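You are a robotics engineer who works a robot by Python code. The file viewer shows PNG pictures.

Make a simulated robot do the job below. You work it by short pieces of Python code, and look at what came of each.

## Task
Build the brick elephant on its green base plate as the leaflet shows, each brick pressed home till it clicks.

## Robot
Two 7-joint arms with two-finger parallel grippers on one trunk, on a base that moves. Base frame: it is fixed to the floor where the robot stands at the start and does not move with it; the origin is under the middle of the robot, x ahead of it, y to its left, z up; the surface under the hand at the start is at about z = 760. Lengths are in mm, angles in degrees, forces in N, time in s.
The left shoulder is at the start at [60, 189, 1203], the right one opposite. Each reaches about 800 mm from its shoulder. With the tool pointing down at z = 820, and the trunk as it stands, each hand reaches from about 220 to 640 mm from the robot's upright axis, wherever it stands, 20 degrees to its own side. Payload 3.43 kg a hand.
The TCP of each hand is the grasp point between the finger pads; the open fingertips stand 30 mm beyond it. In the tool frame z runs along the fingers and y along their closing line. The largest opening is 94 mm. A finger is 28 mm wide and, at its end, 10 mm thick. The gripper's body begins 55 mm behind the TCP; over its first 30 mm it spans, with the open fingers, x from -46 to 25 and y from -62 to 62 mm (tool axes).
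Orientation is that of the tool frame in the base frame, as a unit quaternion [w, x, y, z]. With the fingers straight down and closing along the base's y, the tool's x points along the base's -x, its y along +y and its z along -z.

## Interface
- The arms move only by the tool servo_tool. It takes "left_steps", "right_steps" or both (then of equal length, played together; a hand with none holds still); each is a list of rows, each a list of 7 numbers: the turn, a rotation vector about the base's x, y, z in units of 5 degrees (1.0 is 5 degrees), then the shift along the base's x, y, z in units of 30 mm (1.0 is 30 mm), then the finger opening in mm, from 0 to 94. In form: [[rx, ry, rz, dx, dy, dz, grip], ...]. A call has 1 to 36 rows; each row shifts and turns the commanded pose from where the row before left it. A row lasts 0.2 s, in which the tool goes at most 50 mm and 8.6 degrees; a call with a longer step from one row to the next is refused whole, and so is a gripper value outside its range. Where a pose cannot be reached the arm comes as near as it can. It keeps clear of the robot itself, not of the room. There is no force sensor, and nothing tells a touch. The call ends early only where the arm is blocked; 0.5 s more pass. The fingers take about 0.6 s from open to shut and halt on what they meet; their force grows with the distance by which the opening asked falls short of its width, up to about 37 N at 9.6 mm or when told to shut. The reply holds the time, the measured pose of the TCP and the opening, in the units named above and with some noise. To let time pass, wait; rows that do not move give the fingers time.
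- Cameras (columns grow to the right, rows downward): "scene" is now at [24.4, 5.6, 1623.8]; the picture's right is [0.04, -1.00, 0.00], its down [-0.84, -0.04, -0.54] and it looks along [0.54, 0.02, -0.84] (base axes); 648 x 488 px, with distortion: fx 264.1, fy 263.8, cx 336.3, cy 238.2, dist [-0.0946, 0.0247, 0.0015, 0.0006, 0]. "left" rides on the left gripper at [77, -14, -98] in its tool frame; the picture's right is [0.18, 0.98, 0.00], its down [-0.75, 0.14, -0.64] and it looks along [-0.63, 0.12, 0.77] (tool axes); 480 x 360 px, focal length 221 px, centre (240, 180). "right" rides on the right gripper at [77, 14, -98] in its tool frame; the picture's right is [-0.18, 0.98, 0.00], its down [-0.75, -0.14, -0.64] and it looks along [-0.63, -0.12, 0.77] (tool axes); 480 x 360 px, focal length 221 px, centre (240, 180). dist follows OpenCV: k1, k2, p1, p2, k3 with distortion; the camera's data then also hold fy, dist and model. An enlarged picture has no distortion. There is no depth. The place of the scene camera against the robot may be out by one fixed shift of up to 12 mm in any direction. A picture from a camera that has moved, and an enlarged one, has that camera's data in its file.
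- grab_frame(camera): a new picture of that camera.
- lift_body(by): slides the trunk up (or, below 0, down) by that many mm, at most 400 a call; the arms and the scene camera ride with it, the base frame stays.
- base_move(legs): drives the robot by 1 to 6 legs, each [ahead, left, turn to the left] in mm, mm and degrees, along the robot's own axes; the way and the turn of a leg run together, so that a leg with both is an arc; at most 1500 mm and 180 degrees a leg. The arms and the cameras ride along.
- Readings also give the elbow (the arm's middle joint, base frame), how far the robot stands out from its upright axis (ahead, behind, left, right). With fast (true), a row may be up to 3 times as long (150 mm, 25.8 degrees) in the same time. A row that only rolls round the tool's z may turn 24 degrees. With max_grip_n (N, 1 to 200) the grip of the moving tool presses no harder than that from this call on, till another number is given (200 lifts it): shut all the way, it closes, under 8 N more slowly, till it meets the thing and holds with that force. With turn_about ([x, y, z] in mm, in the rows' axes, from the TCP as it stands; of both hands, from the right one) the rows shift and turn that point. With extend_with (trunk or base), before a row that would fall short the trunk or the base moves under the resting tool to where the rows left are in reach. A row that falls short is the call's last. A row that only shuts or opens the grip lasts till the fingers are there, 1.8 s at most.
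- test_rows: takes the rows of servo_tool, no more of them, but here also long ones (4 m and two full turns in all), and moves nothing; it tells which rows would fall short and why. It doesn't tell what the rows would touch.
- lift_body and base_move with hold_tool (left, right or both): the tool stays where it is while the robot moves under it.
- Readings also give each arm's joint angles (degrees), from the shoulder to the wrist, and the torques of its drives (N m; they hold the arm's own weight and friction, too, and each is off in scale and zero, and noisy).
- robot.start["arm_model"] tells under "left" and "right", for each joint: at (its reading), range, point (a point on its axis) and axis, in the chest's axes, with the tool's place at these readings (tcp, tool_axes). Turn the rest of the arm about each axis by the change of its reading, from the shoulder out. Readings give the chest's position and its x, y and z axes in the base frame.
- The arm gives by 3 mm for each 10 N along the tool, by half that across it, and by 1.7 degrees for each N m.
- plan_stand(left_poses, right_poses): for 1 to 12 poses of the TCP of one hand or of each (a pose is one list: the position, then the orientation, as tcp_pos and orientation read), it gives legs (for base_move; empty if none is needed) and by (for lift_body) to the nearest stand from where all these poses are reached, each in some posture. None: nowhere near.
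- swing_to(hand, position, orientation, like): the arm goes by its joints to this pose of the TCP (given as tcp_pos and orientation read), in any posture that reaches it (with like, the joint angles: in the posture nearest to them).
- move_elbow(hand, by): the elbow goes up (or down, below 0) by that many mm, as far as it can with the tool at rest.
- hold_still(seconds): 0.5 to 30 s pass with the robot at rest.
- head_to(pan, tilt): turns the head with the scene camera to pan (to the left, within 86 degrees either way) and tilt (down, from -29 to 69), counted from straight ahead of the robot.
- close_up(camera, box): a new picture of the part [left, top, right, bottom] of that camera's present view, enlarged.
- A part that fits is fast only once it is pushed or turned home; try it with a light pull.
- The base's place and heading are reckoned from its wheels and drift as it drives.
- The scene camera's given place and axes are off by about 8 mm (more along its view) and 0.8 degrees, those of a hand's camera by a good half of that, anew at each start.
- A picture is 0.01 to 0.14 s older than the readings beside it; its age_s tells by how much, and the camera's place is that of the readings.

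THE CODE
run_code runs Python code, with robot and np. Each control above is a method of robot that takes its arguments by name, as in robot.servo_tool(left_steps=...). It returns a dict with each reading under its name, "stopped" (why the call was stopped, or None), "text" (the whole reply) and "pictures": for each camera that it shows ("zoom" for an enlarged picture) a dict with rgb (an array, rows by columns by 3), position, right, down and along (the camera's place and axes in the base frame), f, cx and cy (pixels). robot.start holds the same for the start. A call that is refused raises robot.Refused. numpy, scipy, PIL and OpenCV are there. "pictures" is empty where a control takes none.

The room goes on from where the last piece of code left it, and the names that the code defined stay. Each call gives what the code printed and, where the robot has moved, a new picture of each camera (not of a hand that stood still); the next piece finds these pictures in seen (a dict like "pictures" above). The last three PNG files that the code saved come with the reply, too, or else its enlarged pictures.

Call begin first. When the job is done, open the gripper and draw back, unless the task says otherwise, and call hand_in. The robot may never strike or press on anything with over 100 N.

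Request:
begin()

```text
The code runs in /workdir/runs/start0.
time: 0.0
left_tcp_pos: [400.7, 401.3, 1044.5]
left_orientation: [0.0, 0.001, 1.0, -0.001]
left_gripper_width: 94.2
left_joint angles: [32.1, 26.0, 16.3, 98.6, 0.0, 39.0, -32.1]
left_joint torques: [-0.41, -11.01, -8.78, -4.1, -0.02, 0.13, 0.01]
left_elbow: [230.5, 297.0, 1438.7]
right_tcp_pos: [349.5, 2.8, 1011.1]
right_orientation: [-0.001, 0.0, 1.0, -0.001]
right_gripper_width: 93.9
right_joint angles: [-33.5, 21.1, 22.5, 109.2, 0.0, 27.1, 33.5]
right_joint torques: [-0.02, -11.48, -8.7, -3.32, 0.13, -0.03, -0.01]
right_elbow: [218.9, -83.6, 1441.0]
trunk travel left (down, up): [-775.0, 215.0]
robot x, y, heading: [1.6, 2.9, 0.2]
stands out: [455.0, 230.0, 464.0, 278.0]
chest position: [2.1, 1.6, 1201.6]
chest axes: [[1.0, 0.0, -0.0014], [0.0, 1.0, -0.0012], [0.0014, 0.0012, 1.0]]
head pan, tilt: [2.5, 57.0]
at 0 s; pictures: scene, right, left
```

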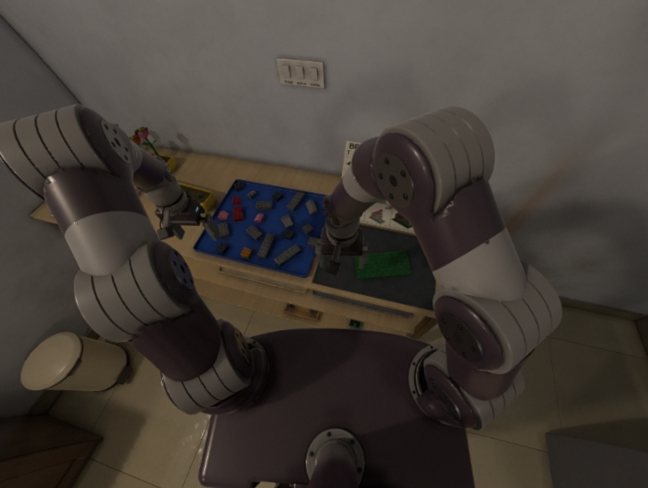

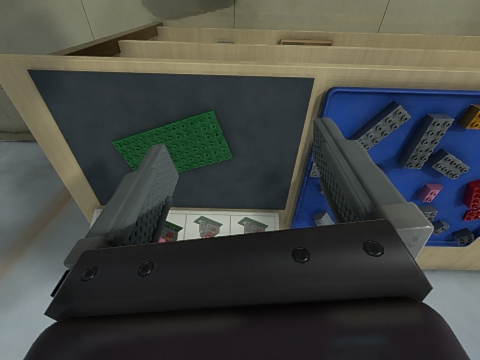

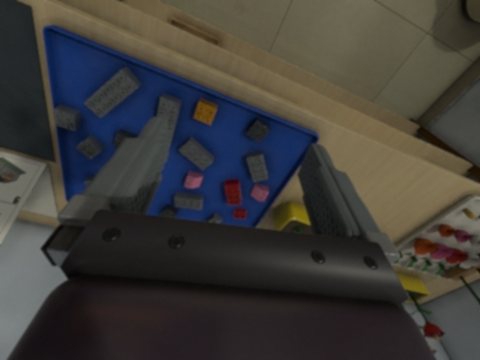

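```python
import json
print(robot.start.keys())
for k,v in robot.start['pictures'].items():
    print(k,{a:(b if a!='rgb' else b.shape) for a,b in v.items()})
print(robot.start['arm_model'])
r=robot.close_up(camera='scene',box=[180,140,440,335])
print(r['text'])
```

```text
dict_keys(['stopped', 'text', 'time', 'left_tcp_pos', 'left_orientation', 'left_gripper_width', 'left_joint angles', 'left_joint torques', 'left_elbow', 'right_tcp_pos', 'right_orientation', 'right_gripper_width', 'right_joint angles', 'right_joint torques', 'right_elbow', 'trunk travel left (down, up)', 'robot x, y, heading', 'stands out', 'chest position', 'chest axes', 'head pan, tilt', 'pictures', 'arm_model'])
scene {'position': array([  24.4,    5.6, 1623.8]), 'right': array([ 0.0444, -0.999 ,  0.0011]), 'down': array([-0.8382, -0.0378, -0.5441]), 'along': array([ 0.5436,  0.0232, -0.839 ]), 'f': 264.1, 'cx': 336.3, 'cy': 238.2, 'fy': 263.8, 'dist': array([-0.0946,  0.0247,  0.0015,  0.0006,  0.    ]), 'model': 'radial', 'age_s': 0.043, 'rgb': (488, 648, 3)}
right {'position': array([ 273.8,   17.1, 1108.8]), 'right': array([ 0.1845,  0.9828, -0.0011]), 'down': array([ 0.7547, -0.1409,  0.6408]), 'along': array([ 0.6297, -0.119 , -0.7677]), 'f': 221.1, 'cx': 240.0, 'cy': 180.0, 'age_s': 0.035, 'rgb': (360, 480, 3)}
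left {'position': array([ 323.6,  388.5, 1142. ]), 'right': array([-1.850e-01,  9.827e-01, -2.000e-04]), 'down': array([0.7549, 0.1422, 0.6403]), 'along': array([ 0.6292,  0.1184, -0.7682]), 'f': 221.1, 'cx': 240.0, 'cy': 180.0, 'age_s': 0.039, 'rgb': (360, 480, 3)}
{'left': {'at': [32.07, 26.03, 16.31, 98.63, 0.0, 39.01, -32.07], 'range': [[-129.0, 129.0], [-18.0, 155.0], [-26.0, 95.0], [2.0, 147.0], [-164.0, 164.0], [-115.0, 55.0], [-172.0, 172.0]], 'point': [[58.5, 187.5, -99.3], [58.3, 187.4, 0.7], [117.2, 224.2, 143.5], [229.4, 294.5, 237.7], [298.4, 337.8, 192.5], [396.8, 399.4, 49.8], [396.9, 399.5, -20.2]], 'axis': [[-0.0014, -0.0012, 1.0], [-0.5309, 0.8474, 0.0003], [-0.5309, 0.8474, 0.0003], [-0.5309, 0.8474, 0.0003], [-0.5347, -0.3352, 0.7757], [-0.5309, 0.8474, 0.0003], [-0.0017, -0.0014, 1.0]], 'slides': [False, False, False, False, False, False, False], 'tcp': [397.1, 399.7, -155.2], 'tool_axes': [[-1.0, 0.0001, -0.0017], [0.0001, 1.0, 0.0014], [0.0017, 0.0014, -1.0]]}, 'right': {'at': [-33.49, 21.15, 22.53, 109.19, -0.01, 27.1, 33.49], 'range': [[-129.0, 129.0], [-18.0, 155.0], [-26.0, 95.0], [2.0, 147.0], [-164.0, 164.0], [-115.0, 55.0], [-172.0, 172.0]], 'point': [[58.5, -190.1, -99.7], [58.3, -190.3, 0.3], [105.9, -158.8, 148.4], [218.1, -84.6, 239.5], [276.8, -45.7, 178.5], [347.0, 0.8, 14.9], [347.1, 0.9, -55.1]], 'axis': [[0.0014, 0.0012, -1.0], [-0.5518, 0.834, 0.0002], [-0.5518, 0.834, 0.0002], [-0.5518, 0.834, 0.0002], [0.3815, 0.2527, -0.8892], [-0.5519, 0.8339, 0.0002], [0.0018, 0.0014, -1.0]], 'slides': [False, False, False, False, False, False, False], 'tcp': [347.4, 1.0, -190.1], 'tool_axes': [[-1.0, -0.0001, -0.0018], [-0.0001, 1.0, 0.0014], [0.0018, 0.0014, -1.0]]}}
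2.39 times; it has an f, cx and cy of its own
at 0 s; pictures: 002_zoom.png
```

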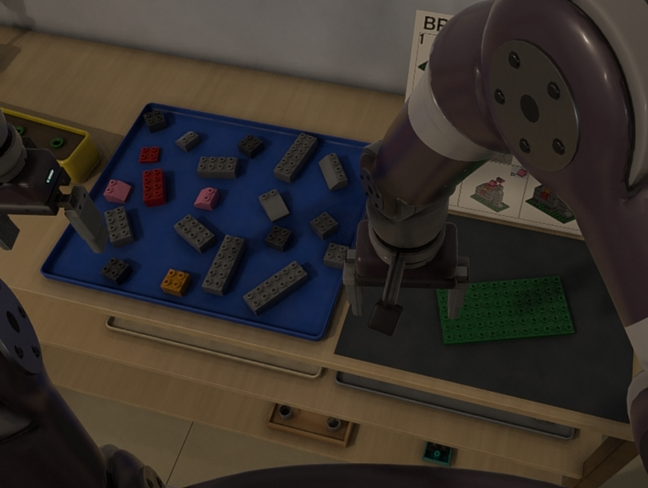

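```python
import numpy as np, cv2
from PIL import Image
from scipy.spatial.transform import Rotation as Rot
S={'last':robot.start}
def q2R(q): return Rot.from_quat([q[1],q[2],q[3],q[0]])
def upd(r):
    if 'right_tcp_pos' in r: S['last']=r
    return r
def pose(h):
    r=S['last']; return np.array(r[h+'_tcp_pos'],float), q2R(r[h+'_orientation'])
G={'left':94.,'right':94.}
def down(yaw=0):
    return Rot.from_euler('z',yaw,degrees=True)*q2R([0,0,1,0])
def rows_to(h,p,R=None,grip=None,step=40,astep=7,p0=None,R0=None):
    a,b=pose(h)
    if p0 is None: p0=a
    if R0 is None: R0=b
    if R is None: R=R0
    d=np.array(p,float)-p0
    rv=(R*R0.inv()).as_rotvec(degrees=True)
    n=int(max(1,np.ceil(np.linalg.norm(d)/step),np.ceil(np.linalg.norm(rv)/astep)))
    g=G[h] if grip is None else grip
    return [list(rv/n/5)+list(d/n/30)+[g] for i in range(n)]
def show(r):
    for h in ('left','right'):
        print(h,r[h+'_tcp_pos'],r[h+'_orientation'],r[h+'_gripper_width'])
    print('t',r['time'],'stopped',r['stopped'])
def go(h,p,R=None,grip=None,step=40,astep=7,**kw):
    rows=rows_to(h,p,R,grip,step,astep)
    if grip is not None: G[h]=grip
    r=None
    for i in range(0,len(rows),36):
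        r=upd(robot.servo_tool(**{h+'_steps':rows[i:i+36]},**kw))
        if r['stopped']: print('STOPPED',r['stopped']); break
    return r
r=go('right',[330,-400,1050])
show(r); print(r['text'])
```

```text
left [400.5, 400.7, 1044.7] [0.0, 0.001, 1.0, 0.0] 94.2
right [329.7, -400.6, 1049.5] [-0.001, 0.0, 1.0, 0.0] 93.9
t 3.1 stopped None
time: 3.1
left_tcp_pos: [400.5, 400.7, 1044.7]
left_orientation: [0.0, 0.001, 1.0, 0.0]
left_gripper_width: 94.2
left_joint angles: [32.1, 26.2, 16.3, 98.5, 0.0, 39.1, -32.1]
left_joint torques: [-0.34, -11.13, -8.84, -4.09, -0.05, 0.1, 0.02]
left_elbow: [231.2, 297.7, 1438.6]
right_tcp_pos: [329.7, -400.6, 1049.5]
right_orientation: [-0.001, 0.0, 1.0, 0.0]
right_gripper_width: 93.9
right_joint angles: [38.2, 15.5, 20.7, 110.5, -0.1, 33.3, -38.1]
right_joint torques: [-0.51, -10.53, -8.72, -3.43, 0.07, 0.05, 0.05]
right_elbow: [188.5, -289.5, 1461.9]
right joints allow a turn about the tool's z of: [210.0, -130.0]
trunk travel left (down, up): [-775.0, 215.0]
robot x, y, heading: [1.6, 2.9, 0.2]
stands out: [455.0, 230.0, 463.0, 462.0]
chest position: [0.6, -1.2, 1202.0]
chest axes: [[1.0, -0.0001, -0.0013], [0.0001, 1.0, 0.0001], [0.0013, -0.0001, 1.0]]
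head pan, tilt: [2.5, 57.0]
at 3 s; pictures: scene, right
```

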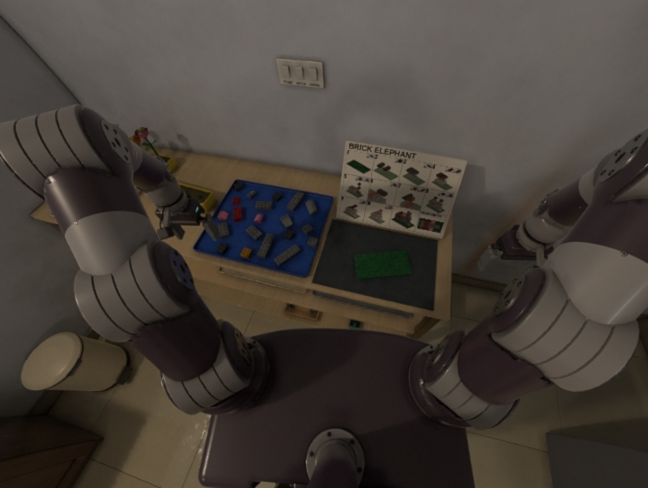

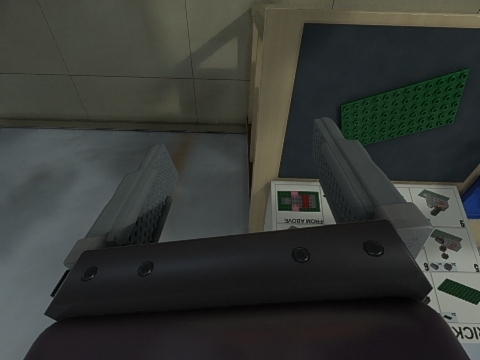

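```python
r=robot.close_up(camera='scene',box=[330,135,475,245])
r=robot.close_up(camera='scene',box=[190,170,340,283])
r=robot.close_up(camera='scene',box=[335,225,435,300])
```

```text
at 3 s; pictures: 005_zoom.png, 006_zoom.png, 007_zoom.png
```

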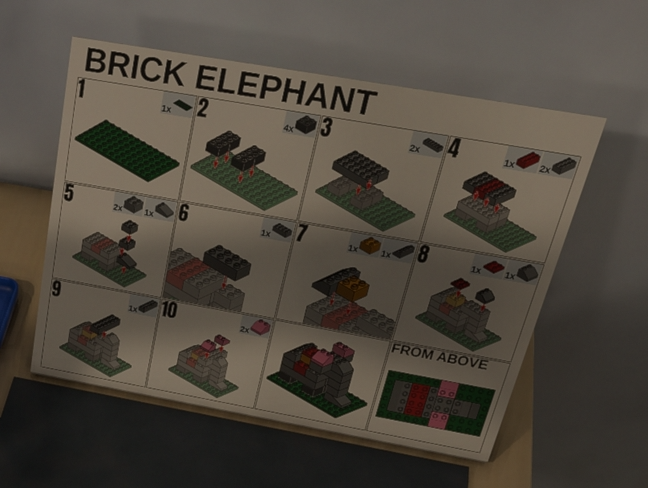

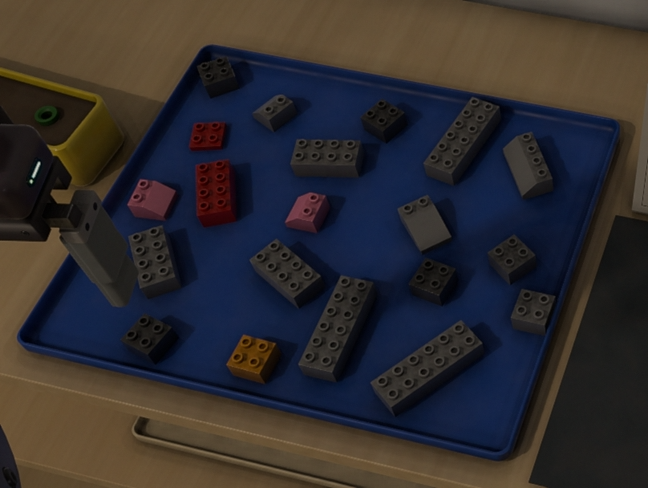

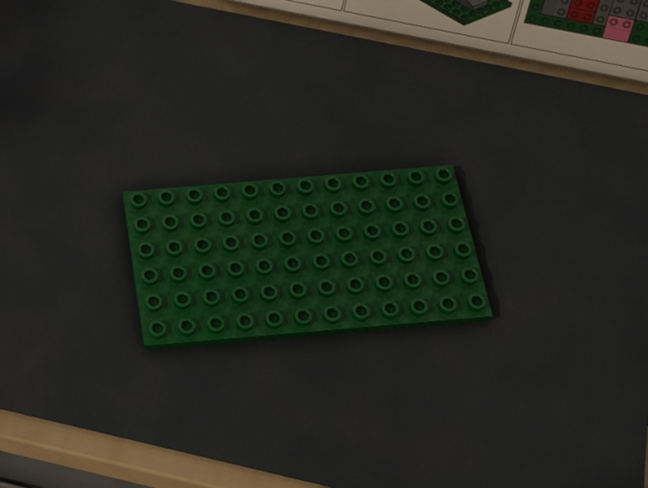

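```python
def ray(pic,u,v):
    f=pic['f']; fy=pic.get('fy',f)
    if pic.get('dist') is not None:
        K=np.array([[f,0,pic['cx']],[0,fy,pic['cy']],[0,0,1]])
        x,y=cv2.undistortPoints(np.array([[[u,v]]],float),K,np.array(pic['dist']))[0,0]
    else:
        x=(u-pic['cx'])/f; y=(v-pic['cy'])/fy
    d=np.array(pic['along'])+x*np.array(pic['right'])+y*np.array(pic['down'])
    return np.array(pic['position'],float), d/np.linalg.norm(d)
def onz(pic,u,v,z):
    o,d=ray(pic,u,v); return o+d*(z-o[2])/d[2]
def proj(pic,P):
    P=np.atleast_2d(P)-np.array(pic['position'])
    z=P@pic['along']; x=P@pic['right']/z; y=P@pic['down']/z
    return np.c_[pic['cx']+pic['f']*x,pic['cy']+pic.get('fy',pic['f'])*y]
def tri(obs):
    A=np.zeros((3,3));b=np.zeros(3)
    for pic,u,v in obs:
        o,d=ray(pic,u,v); M=np.eye(3)-np.outer(d,d); A+=M; b+=M@o
    return np.linalg.solve(A,b)
sc=seen['scene']
print(seen.keys())
for n,(u,v) in dict(leafBL=(336,219),leafBR=(442,238),plateFL=(354,254),plateFR=(407,250),plateNR=(412,275),plateNL=(357,279),trayFL=(236,180),trayFR=(334,196),trayNR=(309,277),trayNL=(194,250),edge1=(200,270),edge2=(437,318)).items():
    print(n,onz(sc,u,v,760).round())
print({a:b for a,b in r['pictures']['zoom'].items() if a!='rgb'})
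print(ray(sc,346,141),ray(sc,467,160))
```

```text
dict_keys(['scene', 'right', 'left'])
leafBL [678.  34. 760.]
leafBR [ 604. -389.  760.]
plateFL [516. -41. 760.]
plateFR [ 543. -243.  760.]
plateNR [ 438. -251.  760.]
plateNL [415. -53. 760.]
trayFL [887. 509. 760.]
trayFR [803.  48. 760.]
trayNR [415. 118. 760.]
trayNL [505. 580. 760.]
edge1 [422. 527. 760.]
edge2 [ 284. -319.  760.]
{'position': array([  24.3,    3.4, 1623.8]), 'right': array([ 4.43e-02, -9.99e-01, -2.00e-04]), 'down': array([-0.8381, -0.0371, -0.5443]), 'along': array([ 0.5437,  0.0243, -0.8389]), 'f': 1683.1, 'cx': 8.2, 'cy': 86.3, 'age_s': 0.026}
(array([  24.3,    3.4, 1623.8]), array([ 0.8038572 ,  0.00097962, -0.59482152])) (array([  24.3,    3.4, 1623.8]), array([ 0.70729535, -0.40747185, -0.57766771]))
at 3 s; pictures: none, as the robot has not moved
```

```python
r=go('right',[640,-200,1060],down(0))
show(r)
```

```text
left [398.6, 402.0, 1044.8] [0.0, 0.001, 1.0, -0.001] 94.2
right [560.5, -249.4, 1058.6] [-0.001, 0.0, 1.0, -0.001] 93.9
t 5.2 stopped None
at 5 s; pictures: scene, right
```

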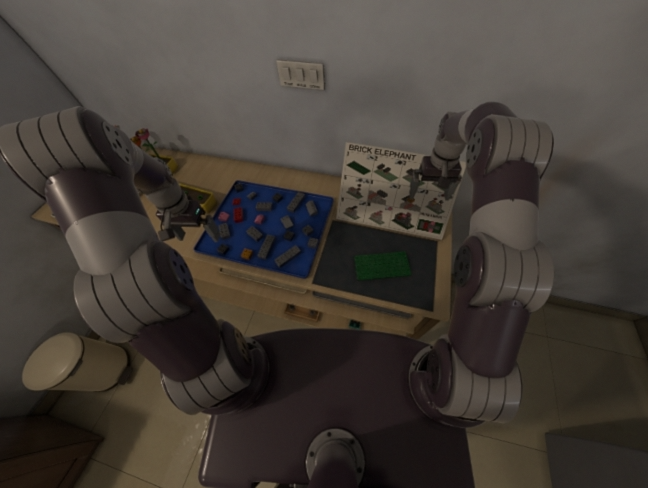

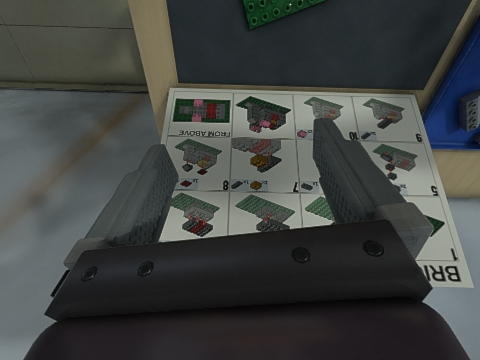

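```python
print(r['text'])
def go(h,p,R=None,grip=None,step=40,astep=7,quiet=False,**kw):
    rows=rows_to(h,p,R,grip,step,astep)
    if grip is not None: G[h]=grip
    r=None
    for i in range(0,len(rows),36):
        r=upd(robot.servo_tool(**{h+'_steps':rows[i:i+36]},**kw))
        if r['stopped']: print('STOPPED',r['stopped']); break
    e=np.linalg.norm(pose(h)[0]-np.array(p))
    if e>4 and not quiet: print('OFF by',round(e,1),[l for l in r['text'].split('\n') if ':' not in l[:32] or 'row' in l])
    return r
Rv=Rot.from_euler('z',-8,degrees=True)*Rot.from_euler('y',-28,degrees=True)*down(0)
r=go('right',[640,-170,1040],Rv)
show(r)
```

```text
time: 5.2
left_tcp_pos: [398.6, 402.0, 1044.8]
left_orientation: [0.0, 0.001, 1.0, -0.001]
left_gripper_width: 94.2
left_joint angles: [32.2, 25.8, 17.7, 97.9, 0.1, 38.5, -32.2]
left_joint torques: [-0.55, -10.78, -8.75, -3.99, -0.04, -0.08, 0.05]
left_elbow: [231.7, 298.0, 1443.8]
right_tcp_pos: [560.5, -249.4, 1058.6]
right_orientation: [-0.001, 0.0, 1.0, -0.001]
right_gripper_width: 93.9
right_joint angles: [6.9, 45.2, 7.2, 72.1, -0.1, 55.6, -6.8]
right_joint torques: [-0.15, -16.0, -10.92, -4.49, 0.23, -0.1, 0.0]
right_elbow: [319.9, -221.4, 1388.2]
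right hand out of reach, approached as far as the arm can: row 8 (row 8: joint 6 at its end (1 is at the shoulder); short by 21.0 mm and 0.0 degrees)
right joints allow a turn about the tool's z of: [180.0, -160.0]
trunk travel left (down, up): [-775.0, 215.0]
robot x, y, heading: [1.6, 2.9, 0.2]
stands out: [606.0, 230.0, 464.0, 311.0]
chest position: [2.2, 0.1, 1206.3]
chest axes: [[1.0, 0.0, -0.0017], [0.0, 1.0, -0.0003], [0.0017, 0.0003, 1.0]]
head pan, tilt: [2.5, 56.9]
left [398.9, 402.1, 1044.9] [0.0, 0.001, 1.0, -0.001] 94.2
right [638.8, -169.6, 1040.5] [0.241, 0.068, 0.968, -0.017] 93.9
t 6.8 stopped None
at 7 s; pictures: scene, right
```

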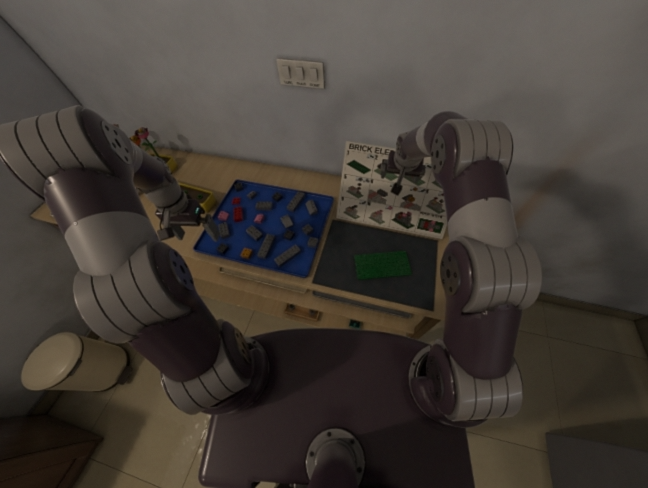

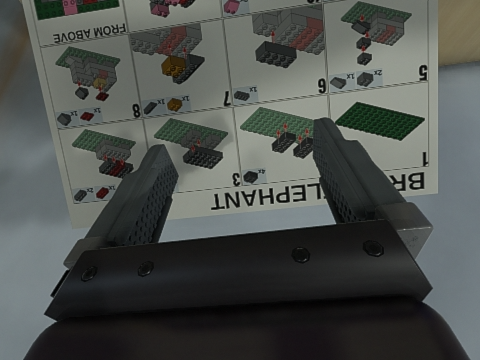

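```python
def zoom(cam,box):
    r=robot.close_up(camera=cam,box=[int(b) for b in box]); return r['pictures']['zoom']
def zc(cam,u,v,w):
    W,H=(648,488) if cam=='scene' else (480,360)
    h=w*H/W
    u=min(max(u,w/2),W-w/2); v=min(max(v,h/2),H-h/2)
    return zoom(cam,[round(u-w/2),round(v-h/2),round(u+w/2),round(v+h/2)])
def save(a,name,s=1,rot=False,gam=1.0):
    a=np.asarray(a)
    if gam!=1: a=(255*(a/255.)**gam).astype(np.uint8)
    if rot: a=a[::-1,::-1]
    if s!=1: a=cv2.resize(a,None,fx=s,fy=s,interpolation=cv2.INTER_CUBIC)
    Image.fromarray(np.ascontiguousarray(a)).save(name)
P={}
for n,(u,v,w) in {1:(380,122,104),2:(280,140,104),3:(190,148,96),4:(105,165,100),5:(380,45,120),6:(282,52,120),7:(178,65,120),8:(88,82,110)}.items():
    P[n]=zc('right',u,v,w)
print(P[1]['rgb'].shape)
save(np.hstack([P[2]['rgb'][::-1,::-1],P[3]['rgb'][::-1,::-1]]),'a.png',1.7,gam=0.7)
save(np.hstack([P[4]['rgb'][::-1,::-1],P[5]['rgb'][::-1,::-1]]),'b.png',1.7,gam=0.7)
save(np.hstack([P[6]['rgb'][::-1,::-1],P[7]['rgb'][::-1,::-1]]),'c.png',1.7,gam=0.7)
```

```text
(360, 480, 3)
at 7 s; pictures: a.png, b.png, c.png
```

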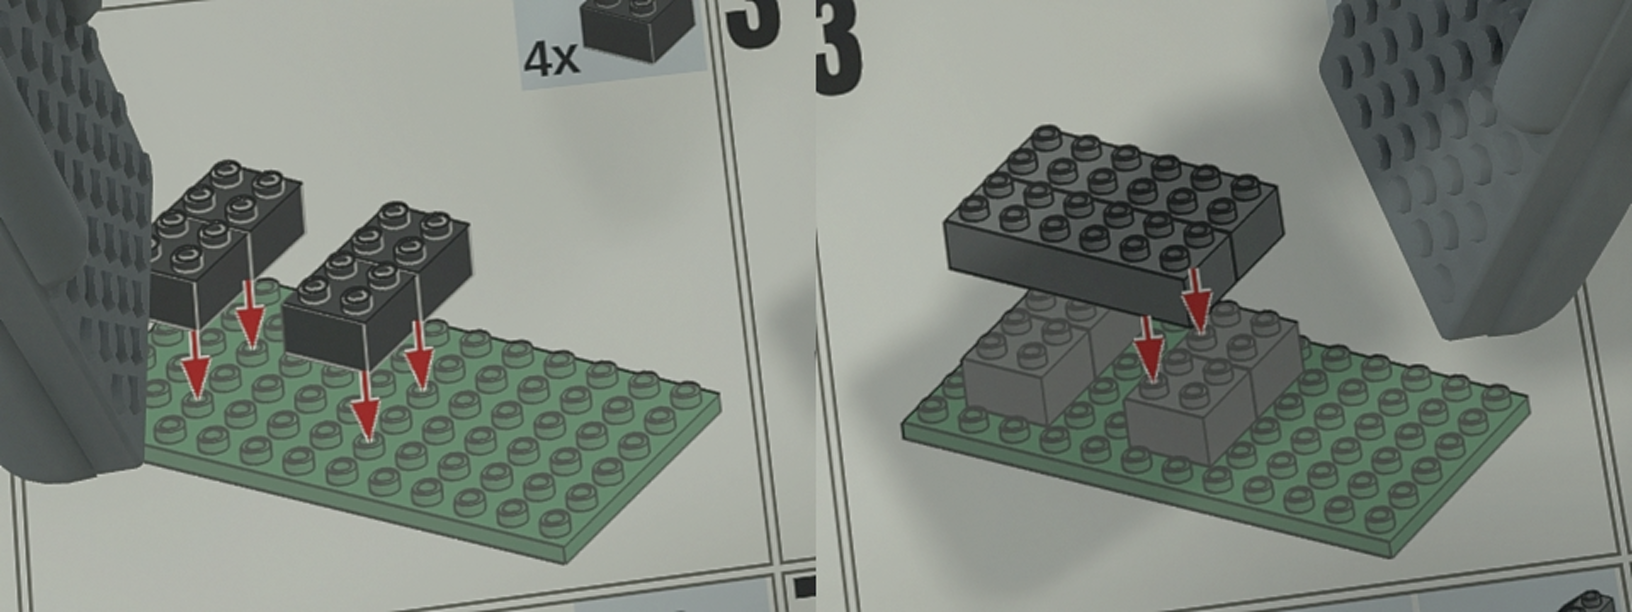

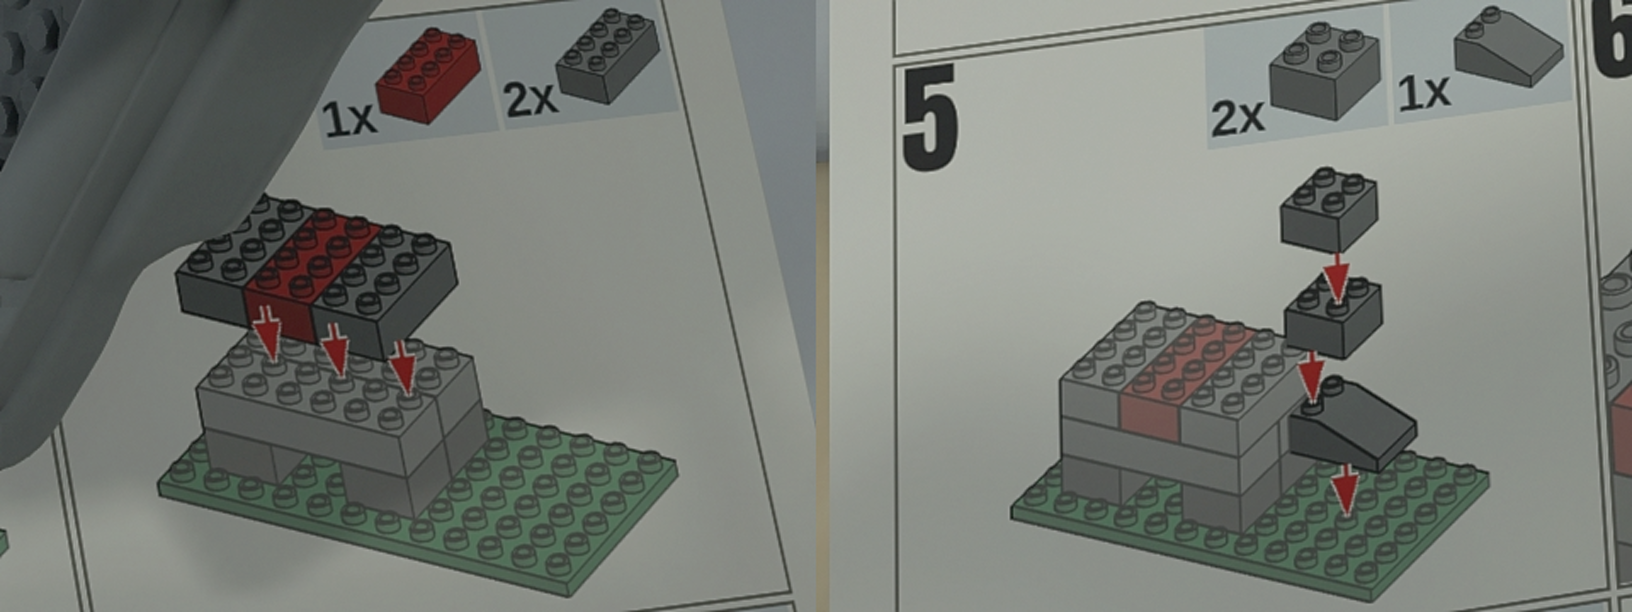

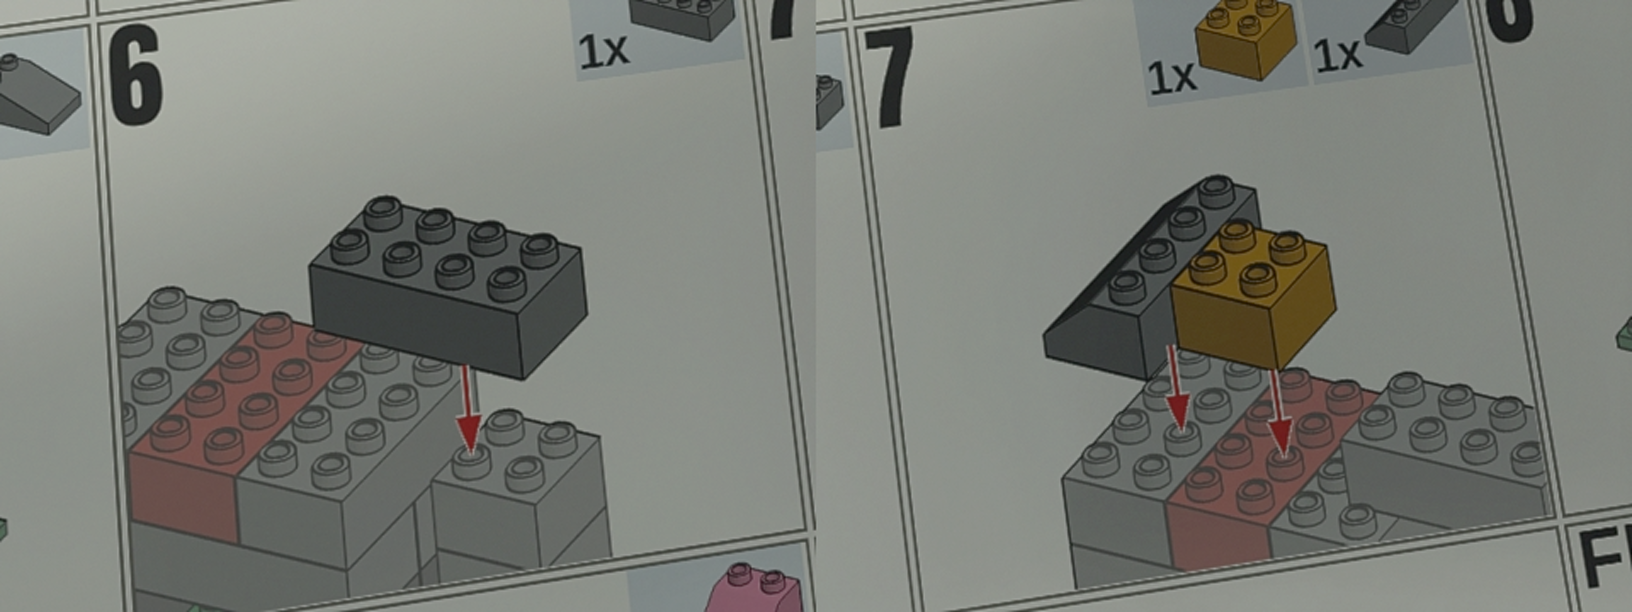

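```python
save(P[8]['rgb'],'a.png',2.2,rot=True,gam=0.7)
Rv=Rot.from_euler('z',-8,degrees=True)*Rot.from_euler('y',-18,degrees=True)*down(0)
r=go('right',[600,-190,980],Rv)
show(r)
```

```text
left [398.6, 402.3, 1044.9] [0.0, 0.001, 1.0, -0.001] 94.2
right [600.6, -188.4, 978.3] [0.156, 0.071, 0.985, -0.01] 93.9
t 7.8 stopped None
at 8 s; pictures: scene, right, a.png
```

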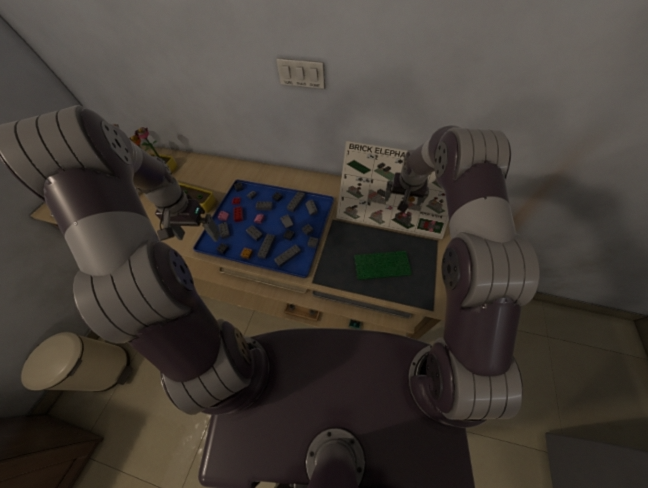

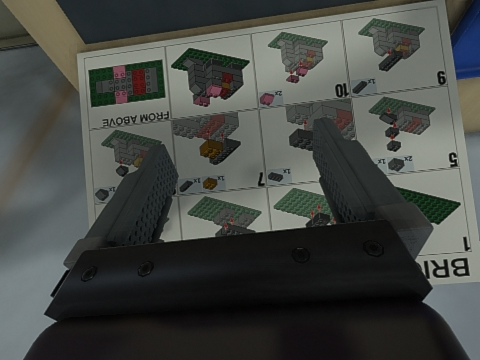

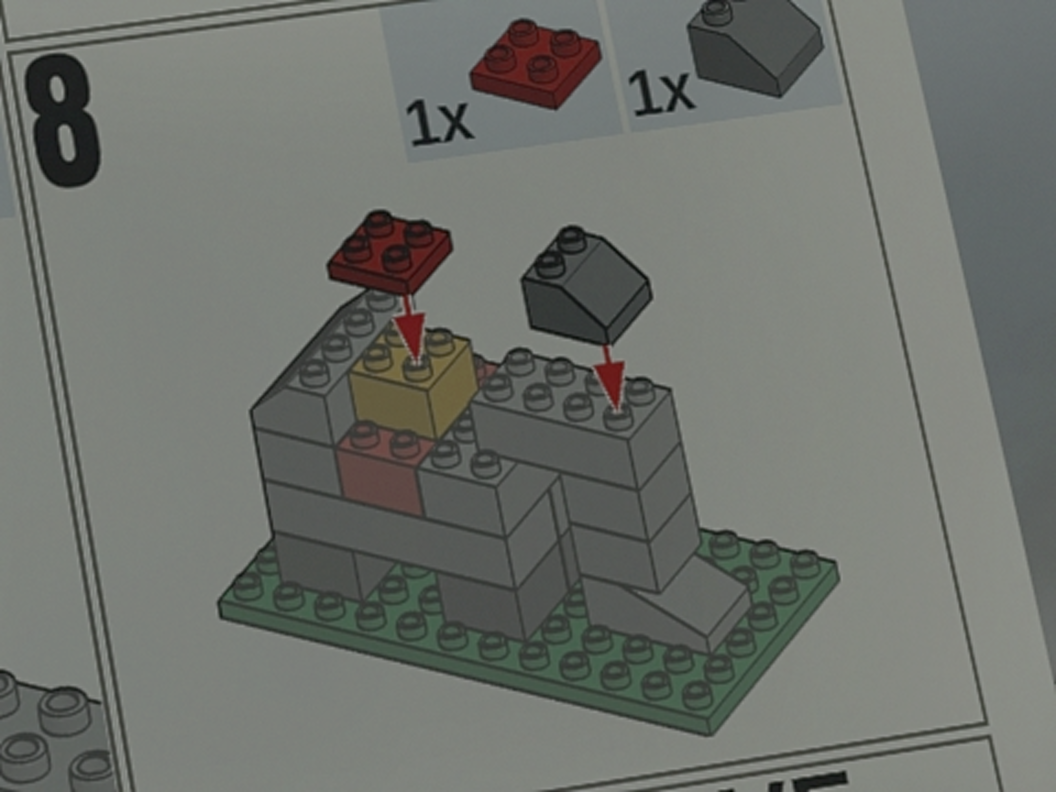

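```python
for n,(u,v,w) in {9:(395,55,104),10:(300,65,104),11:(210,75,96),12:(126,88,92),55:(400,135,100)}.items():
    P[n]=zc('right',u,v,w)
save(np.hstack([P[9]['rgb'][::-1,::-1],P[10]['rgb'][::-1,::-1]]),'a.png',2,gam=0.7)
save(np.hstack([P[11]['rgb'][::-1,::-1],P[12]['rgb'][::-1,::-1]]),'b.png',2,gam=0.7)
save(P[55]['rgb'],'c.png',2.2,rot=True,gam=0.7)
```

```text
at 8 s; pictures: a.png, b.png, c.png
```

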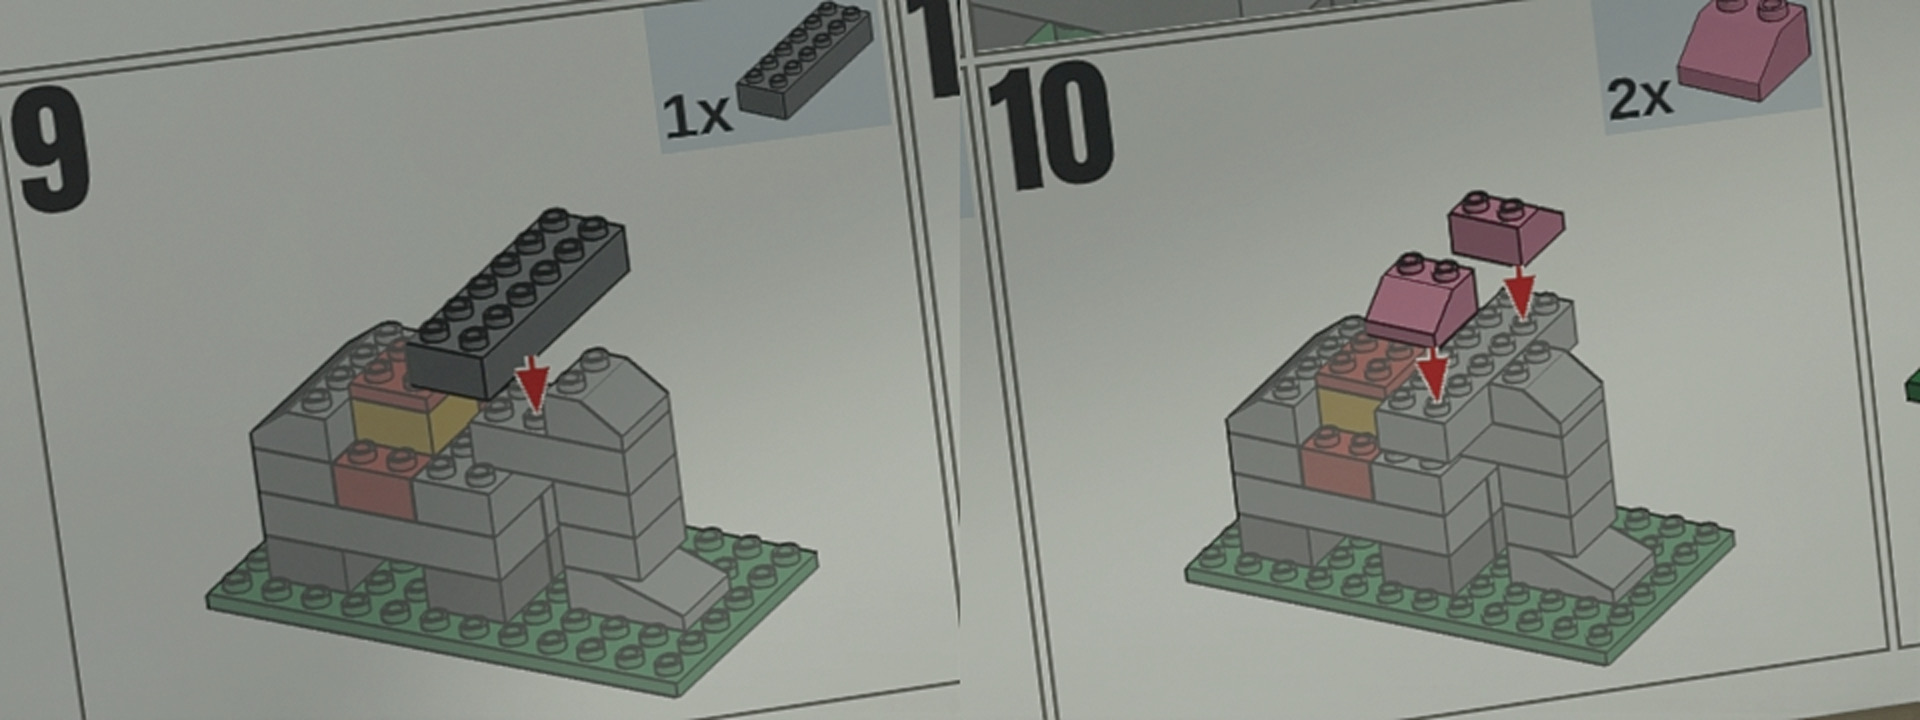

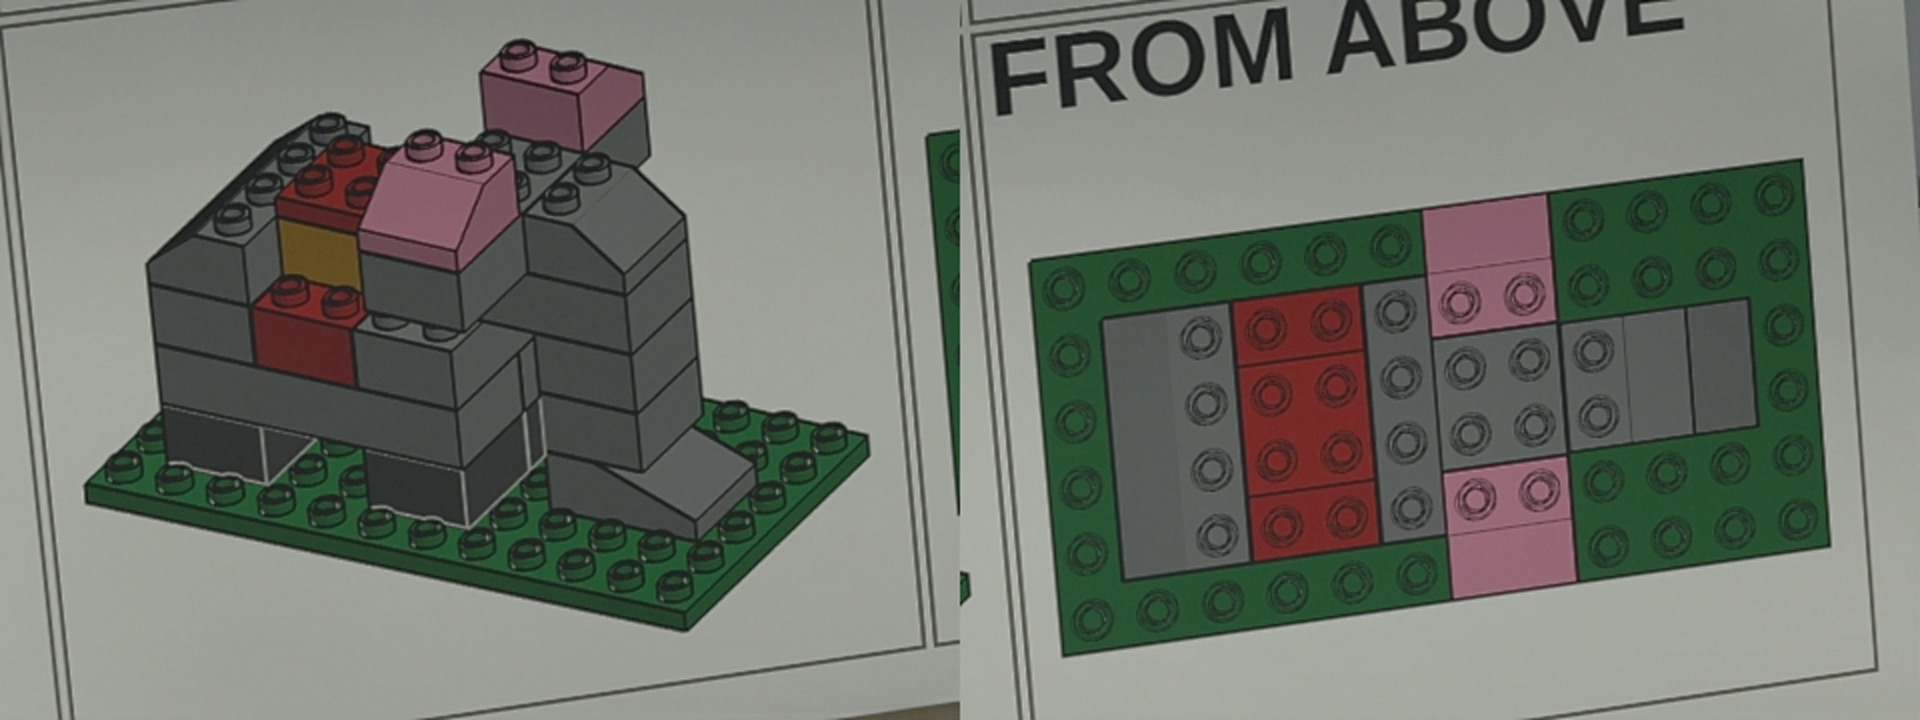

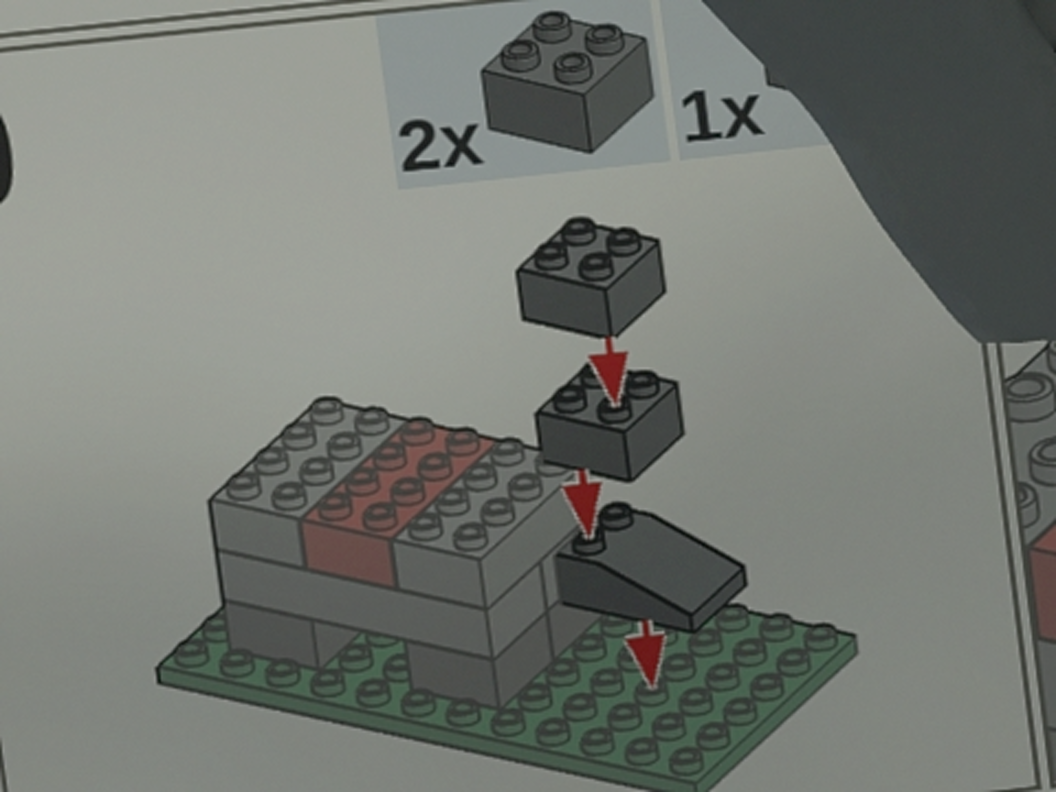

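```python
import time
r=go('right',[490,-150,900],down(0))
show(r)
for k in range(4):
    g=robot.grab_frame(camera='right'); p=g['pictures']['right']
    print(g.keys() if k==0 else '', p['position'],p['right'],p['down'],p['along'],p['age_s'])
print(g['text'])
```

```text
left [398.9, 402.2, 1044.9] [0.0, 0.001, 1.0, -0.001] 94.2
right [489.8, -151.2, 901.2] [0.0, -0.004, 1.0, 0.0] 93.9
t 9.2 stopped None
dict_keys(['stopped', 'text', 'taken', 'pictures']) [ 413.4 -138.7  997.5] [ 0.1758  0.9844 -0.0014] [ 0.7545 -0.1339  0.6424] [ 0.6323 -0.114  -0.7663] 0.029
 [ 413.4 -138.7  997.5] [ 0.1758  0.9844 -0.0014] [ 0.7545 -0.1339  0.6424] [ 0.6323 -0.114  -0.7663] 0.029
 [ 413.4 -138.7  997.5] [ 0.1758  0.9844 -0.0014] [ 0.7545 -0.1339  0.6424] [ 0.6323 -0.114  -0.7663] 0.029
 [ 413.4 -138.7  997.5] [ 0.1758  0.9844 -0.0014] [ 0.7545 -0.1339  0.6424] [ 0.6323 -0.114  -0.7663] 0.029
taken
at 9 s; pictures: scene, right
```

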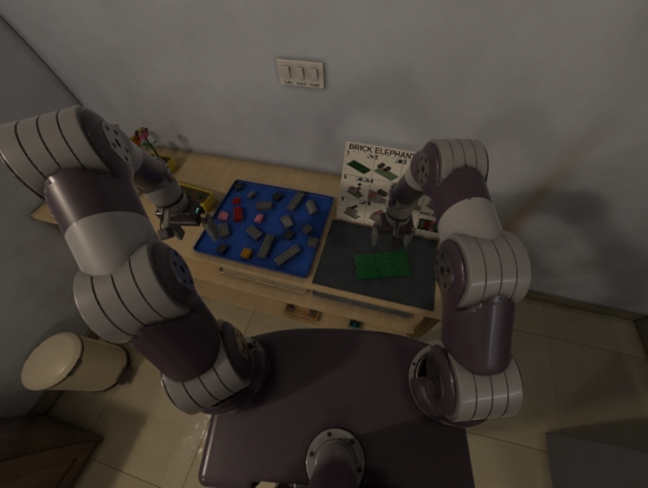

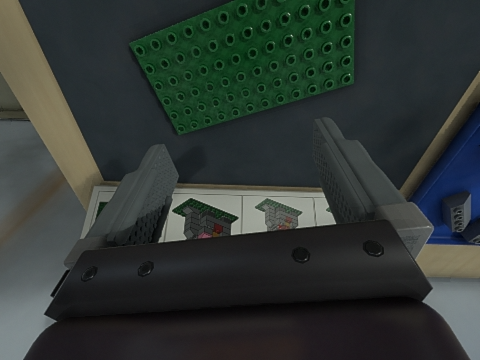

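```python
r=go('right',[460,-150,900],down(0))
show(r)
z=zc('right',245,100,260); save(z['rgb'],'a.png',2,gam=0.7)
z=zc('right',245,100,80); save(z['rgb'],'b.png',2,gam=0.7)
z=zc('right',245,170,240); save(z['rgb'],'c.png',2,gam=0.7)
```

```text
left [399.1, 402.3, 1044.7] [0.0, 0.001, 1.0, -0.001] 94.2
right [461.2, -150.1, 899.0] [0.0, 0.001, 1.0, -0.002] 93.9
t 10.0 stopped None
at 10 s; pictures: scene, right, a.png, b.png, c.png
```

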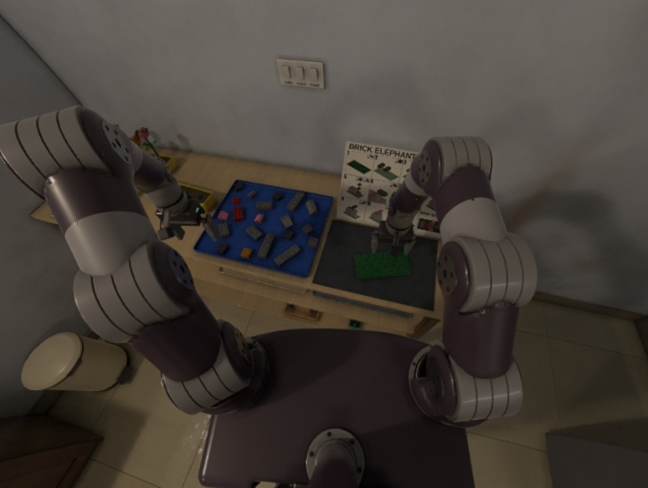

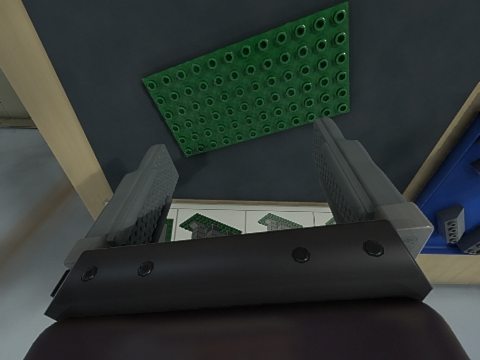

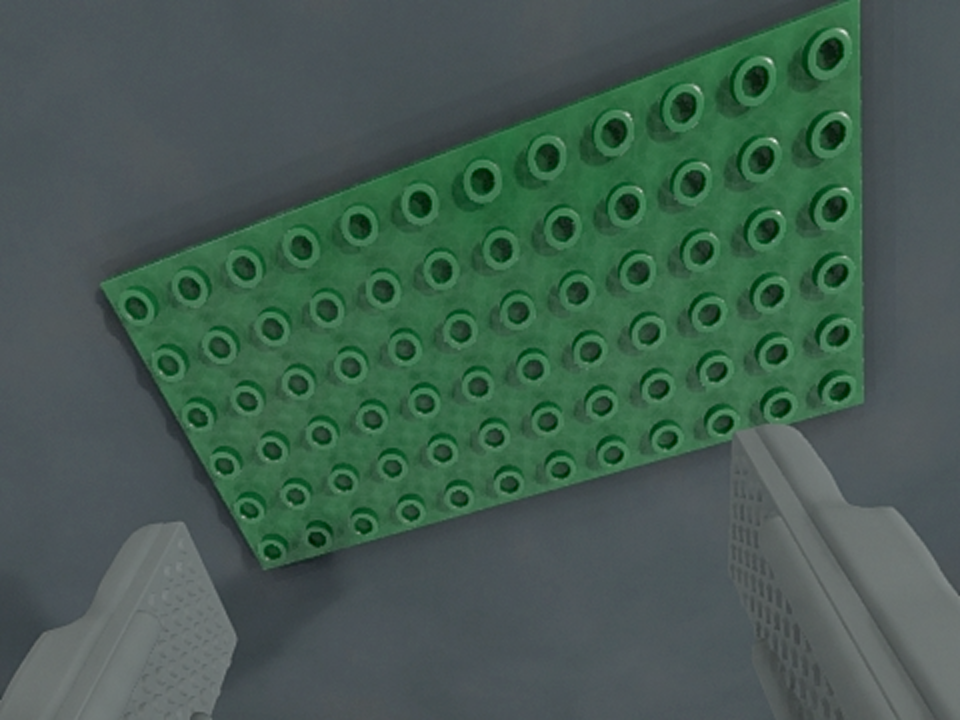

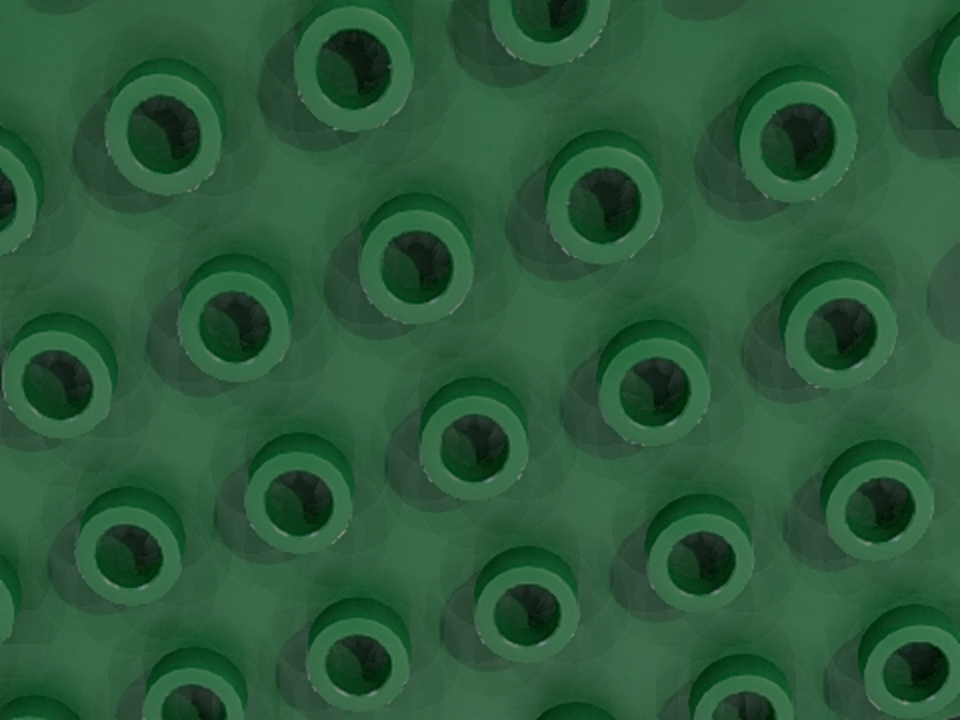

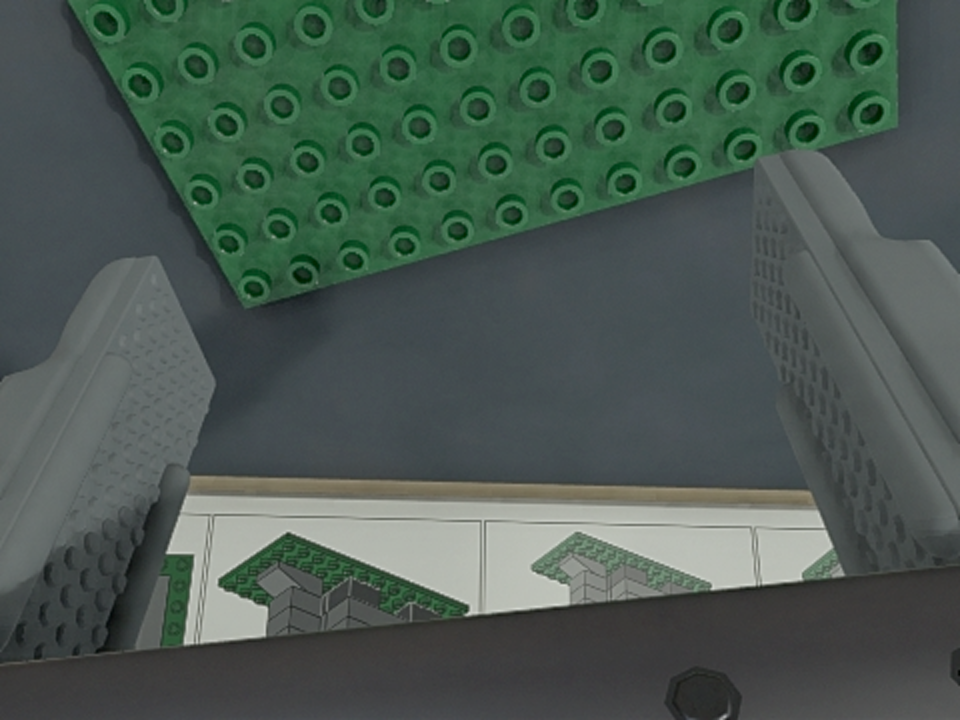

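```python
from scipy.optimize import least_squares
from scipy.ndimage import map_coordinates, gaussian_filter
def T_(R,p):
    T=np.eye(4); T[:3,:3]=R.as_matrix() if hasattr(R,'as_matrix') else R; T[:3,3]=p; return T
def inv(T):
    o=np.eye(4); o[:3,:3]=T[:3,:3].T; o[:3,3]=-T[:3,:3].T@T[:3,3]; return o
def ap(T,P): return np.asarray(P,float)@T[:3,:3].T+T[:3,3]
def v2T(v): return T_(Rot.from_rotvec(np.radians(v[3:6])),v[:3])
def T2v(T): return np.r_[T[:3,3],Rot.from_matrix(T[:3,:3]).as_rotvec(degrees=True)]
def camT(pic):
    M=np.c_[pic['right'],pic['down'],pic['along']]
    u,s,vt=np.linalg.svd(M); return T_(u@vt,pic['position'])
def pj(pic,Pc):
    return np.c_[pic['cx']+pic['f']*Pc[:,0]/Pc[:,2],pic['cy']+pic['f']*Pc[:,1]/Pc[:,2]]
np.set_printoptions(precision=2,suppress=True,linewidth=150)
z=zc('right',245,100,260)
print({a:b for a,b in z.items() if a!='rgb'})
uv=np.array([(136,306),(826,54),(836,390),(272,550)])/2
# plate frame: origin centre, x=i (long), y=j, z up, z=0 on the plate's top face; +i points to robot's right (-y)
obj=np.array([(88,-40,4.5),(-88,-40,4.5),(-88,40,4.5),(88,40,4.5)],float)
K=np.array([[z['f'],0,z['cx']],[0,z['f'],z['cy']],[0,0,1]])
ok,rv,tv=cv2.solvePnP(obj,uv,K,None,flags=cv2.SOLVEPNP_IPPE)
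Tcp=T_(Rot.from_rotvec(rv.ravel()),tv.ravel())
print(T2v(camT(z)@Tcp), pj(z,ap(Tcp,obj))-uv)
p,R=pose('right'); print(inv(T_(R,p))@camT(z))
print(seen['right'].keys())
```

```text
{'position': array([ 384. , -136.7,  997.8]), 'right': array([ 0.19,  0.98, -0.  ]), 'down': array([ 0.75, -0.14,  0.64]), 'along': array([ 0.63, -0.12, -0.77]), 'f': 406.1, 'cx': 230.8, 'cy': 326.9, 'age_s': 0.029}
[ 454.26 -138.04  779.64  113.21   93.78   32.13] [[ 351.96  -65.1 ]
 [-325.08   60.43]
 [-328.5    44.48]
 [ 282.15  -35.54]]
[[ -0.18  -0.75  -0.63  77.23]
 [  0.98  -0.14  -0.12  12.85]
 [ -0.    -0.64   0.77 -98.85]
 [  0.     0.     0.     1.  ]]
dict_keys(['position', 'right', 'down', 'along', 'f', 'cx', 'cy', 'age_s', 'rgb'])
at 10 s; pictures: 038_zoom.png
```

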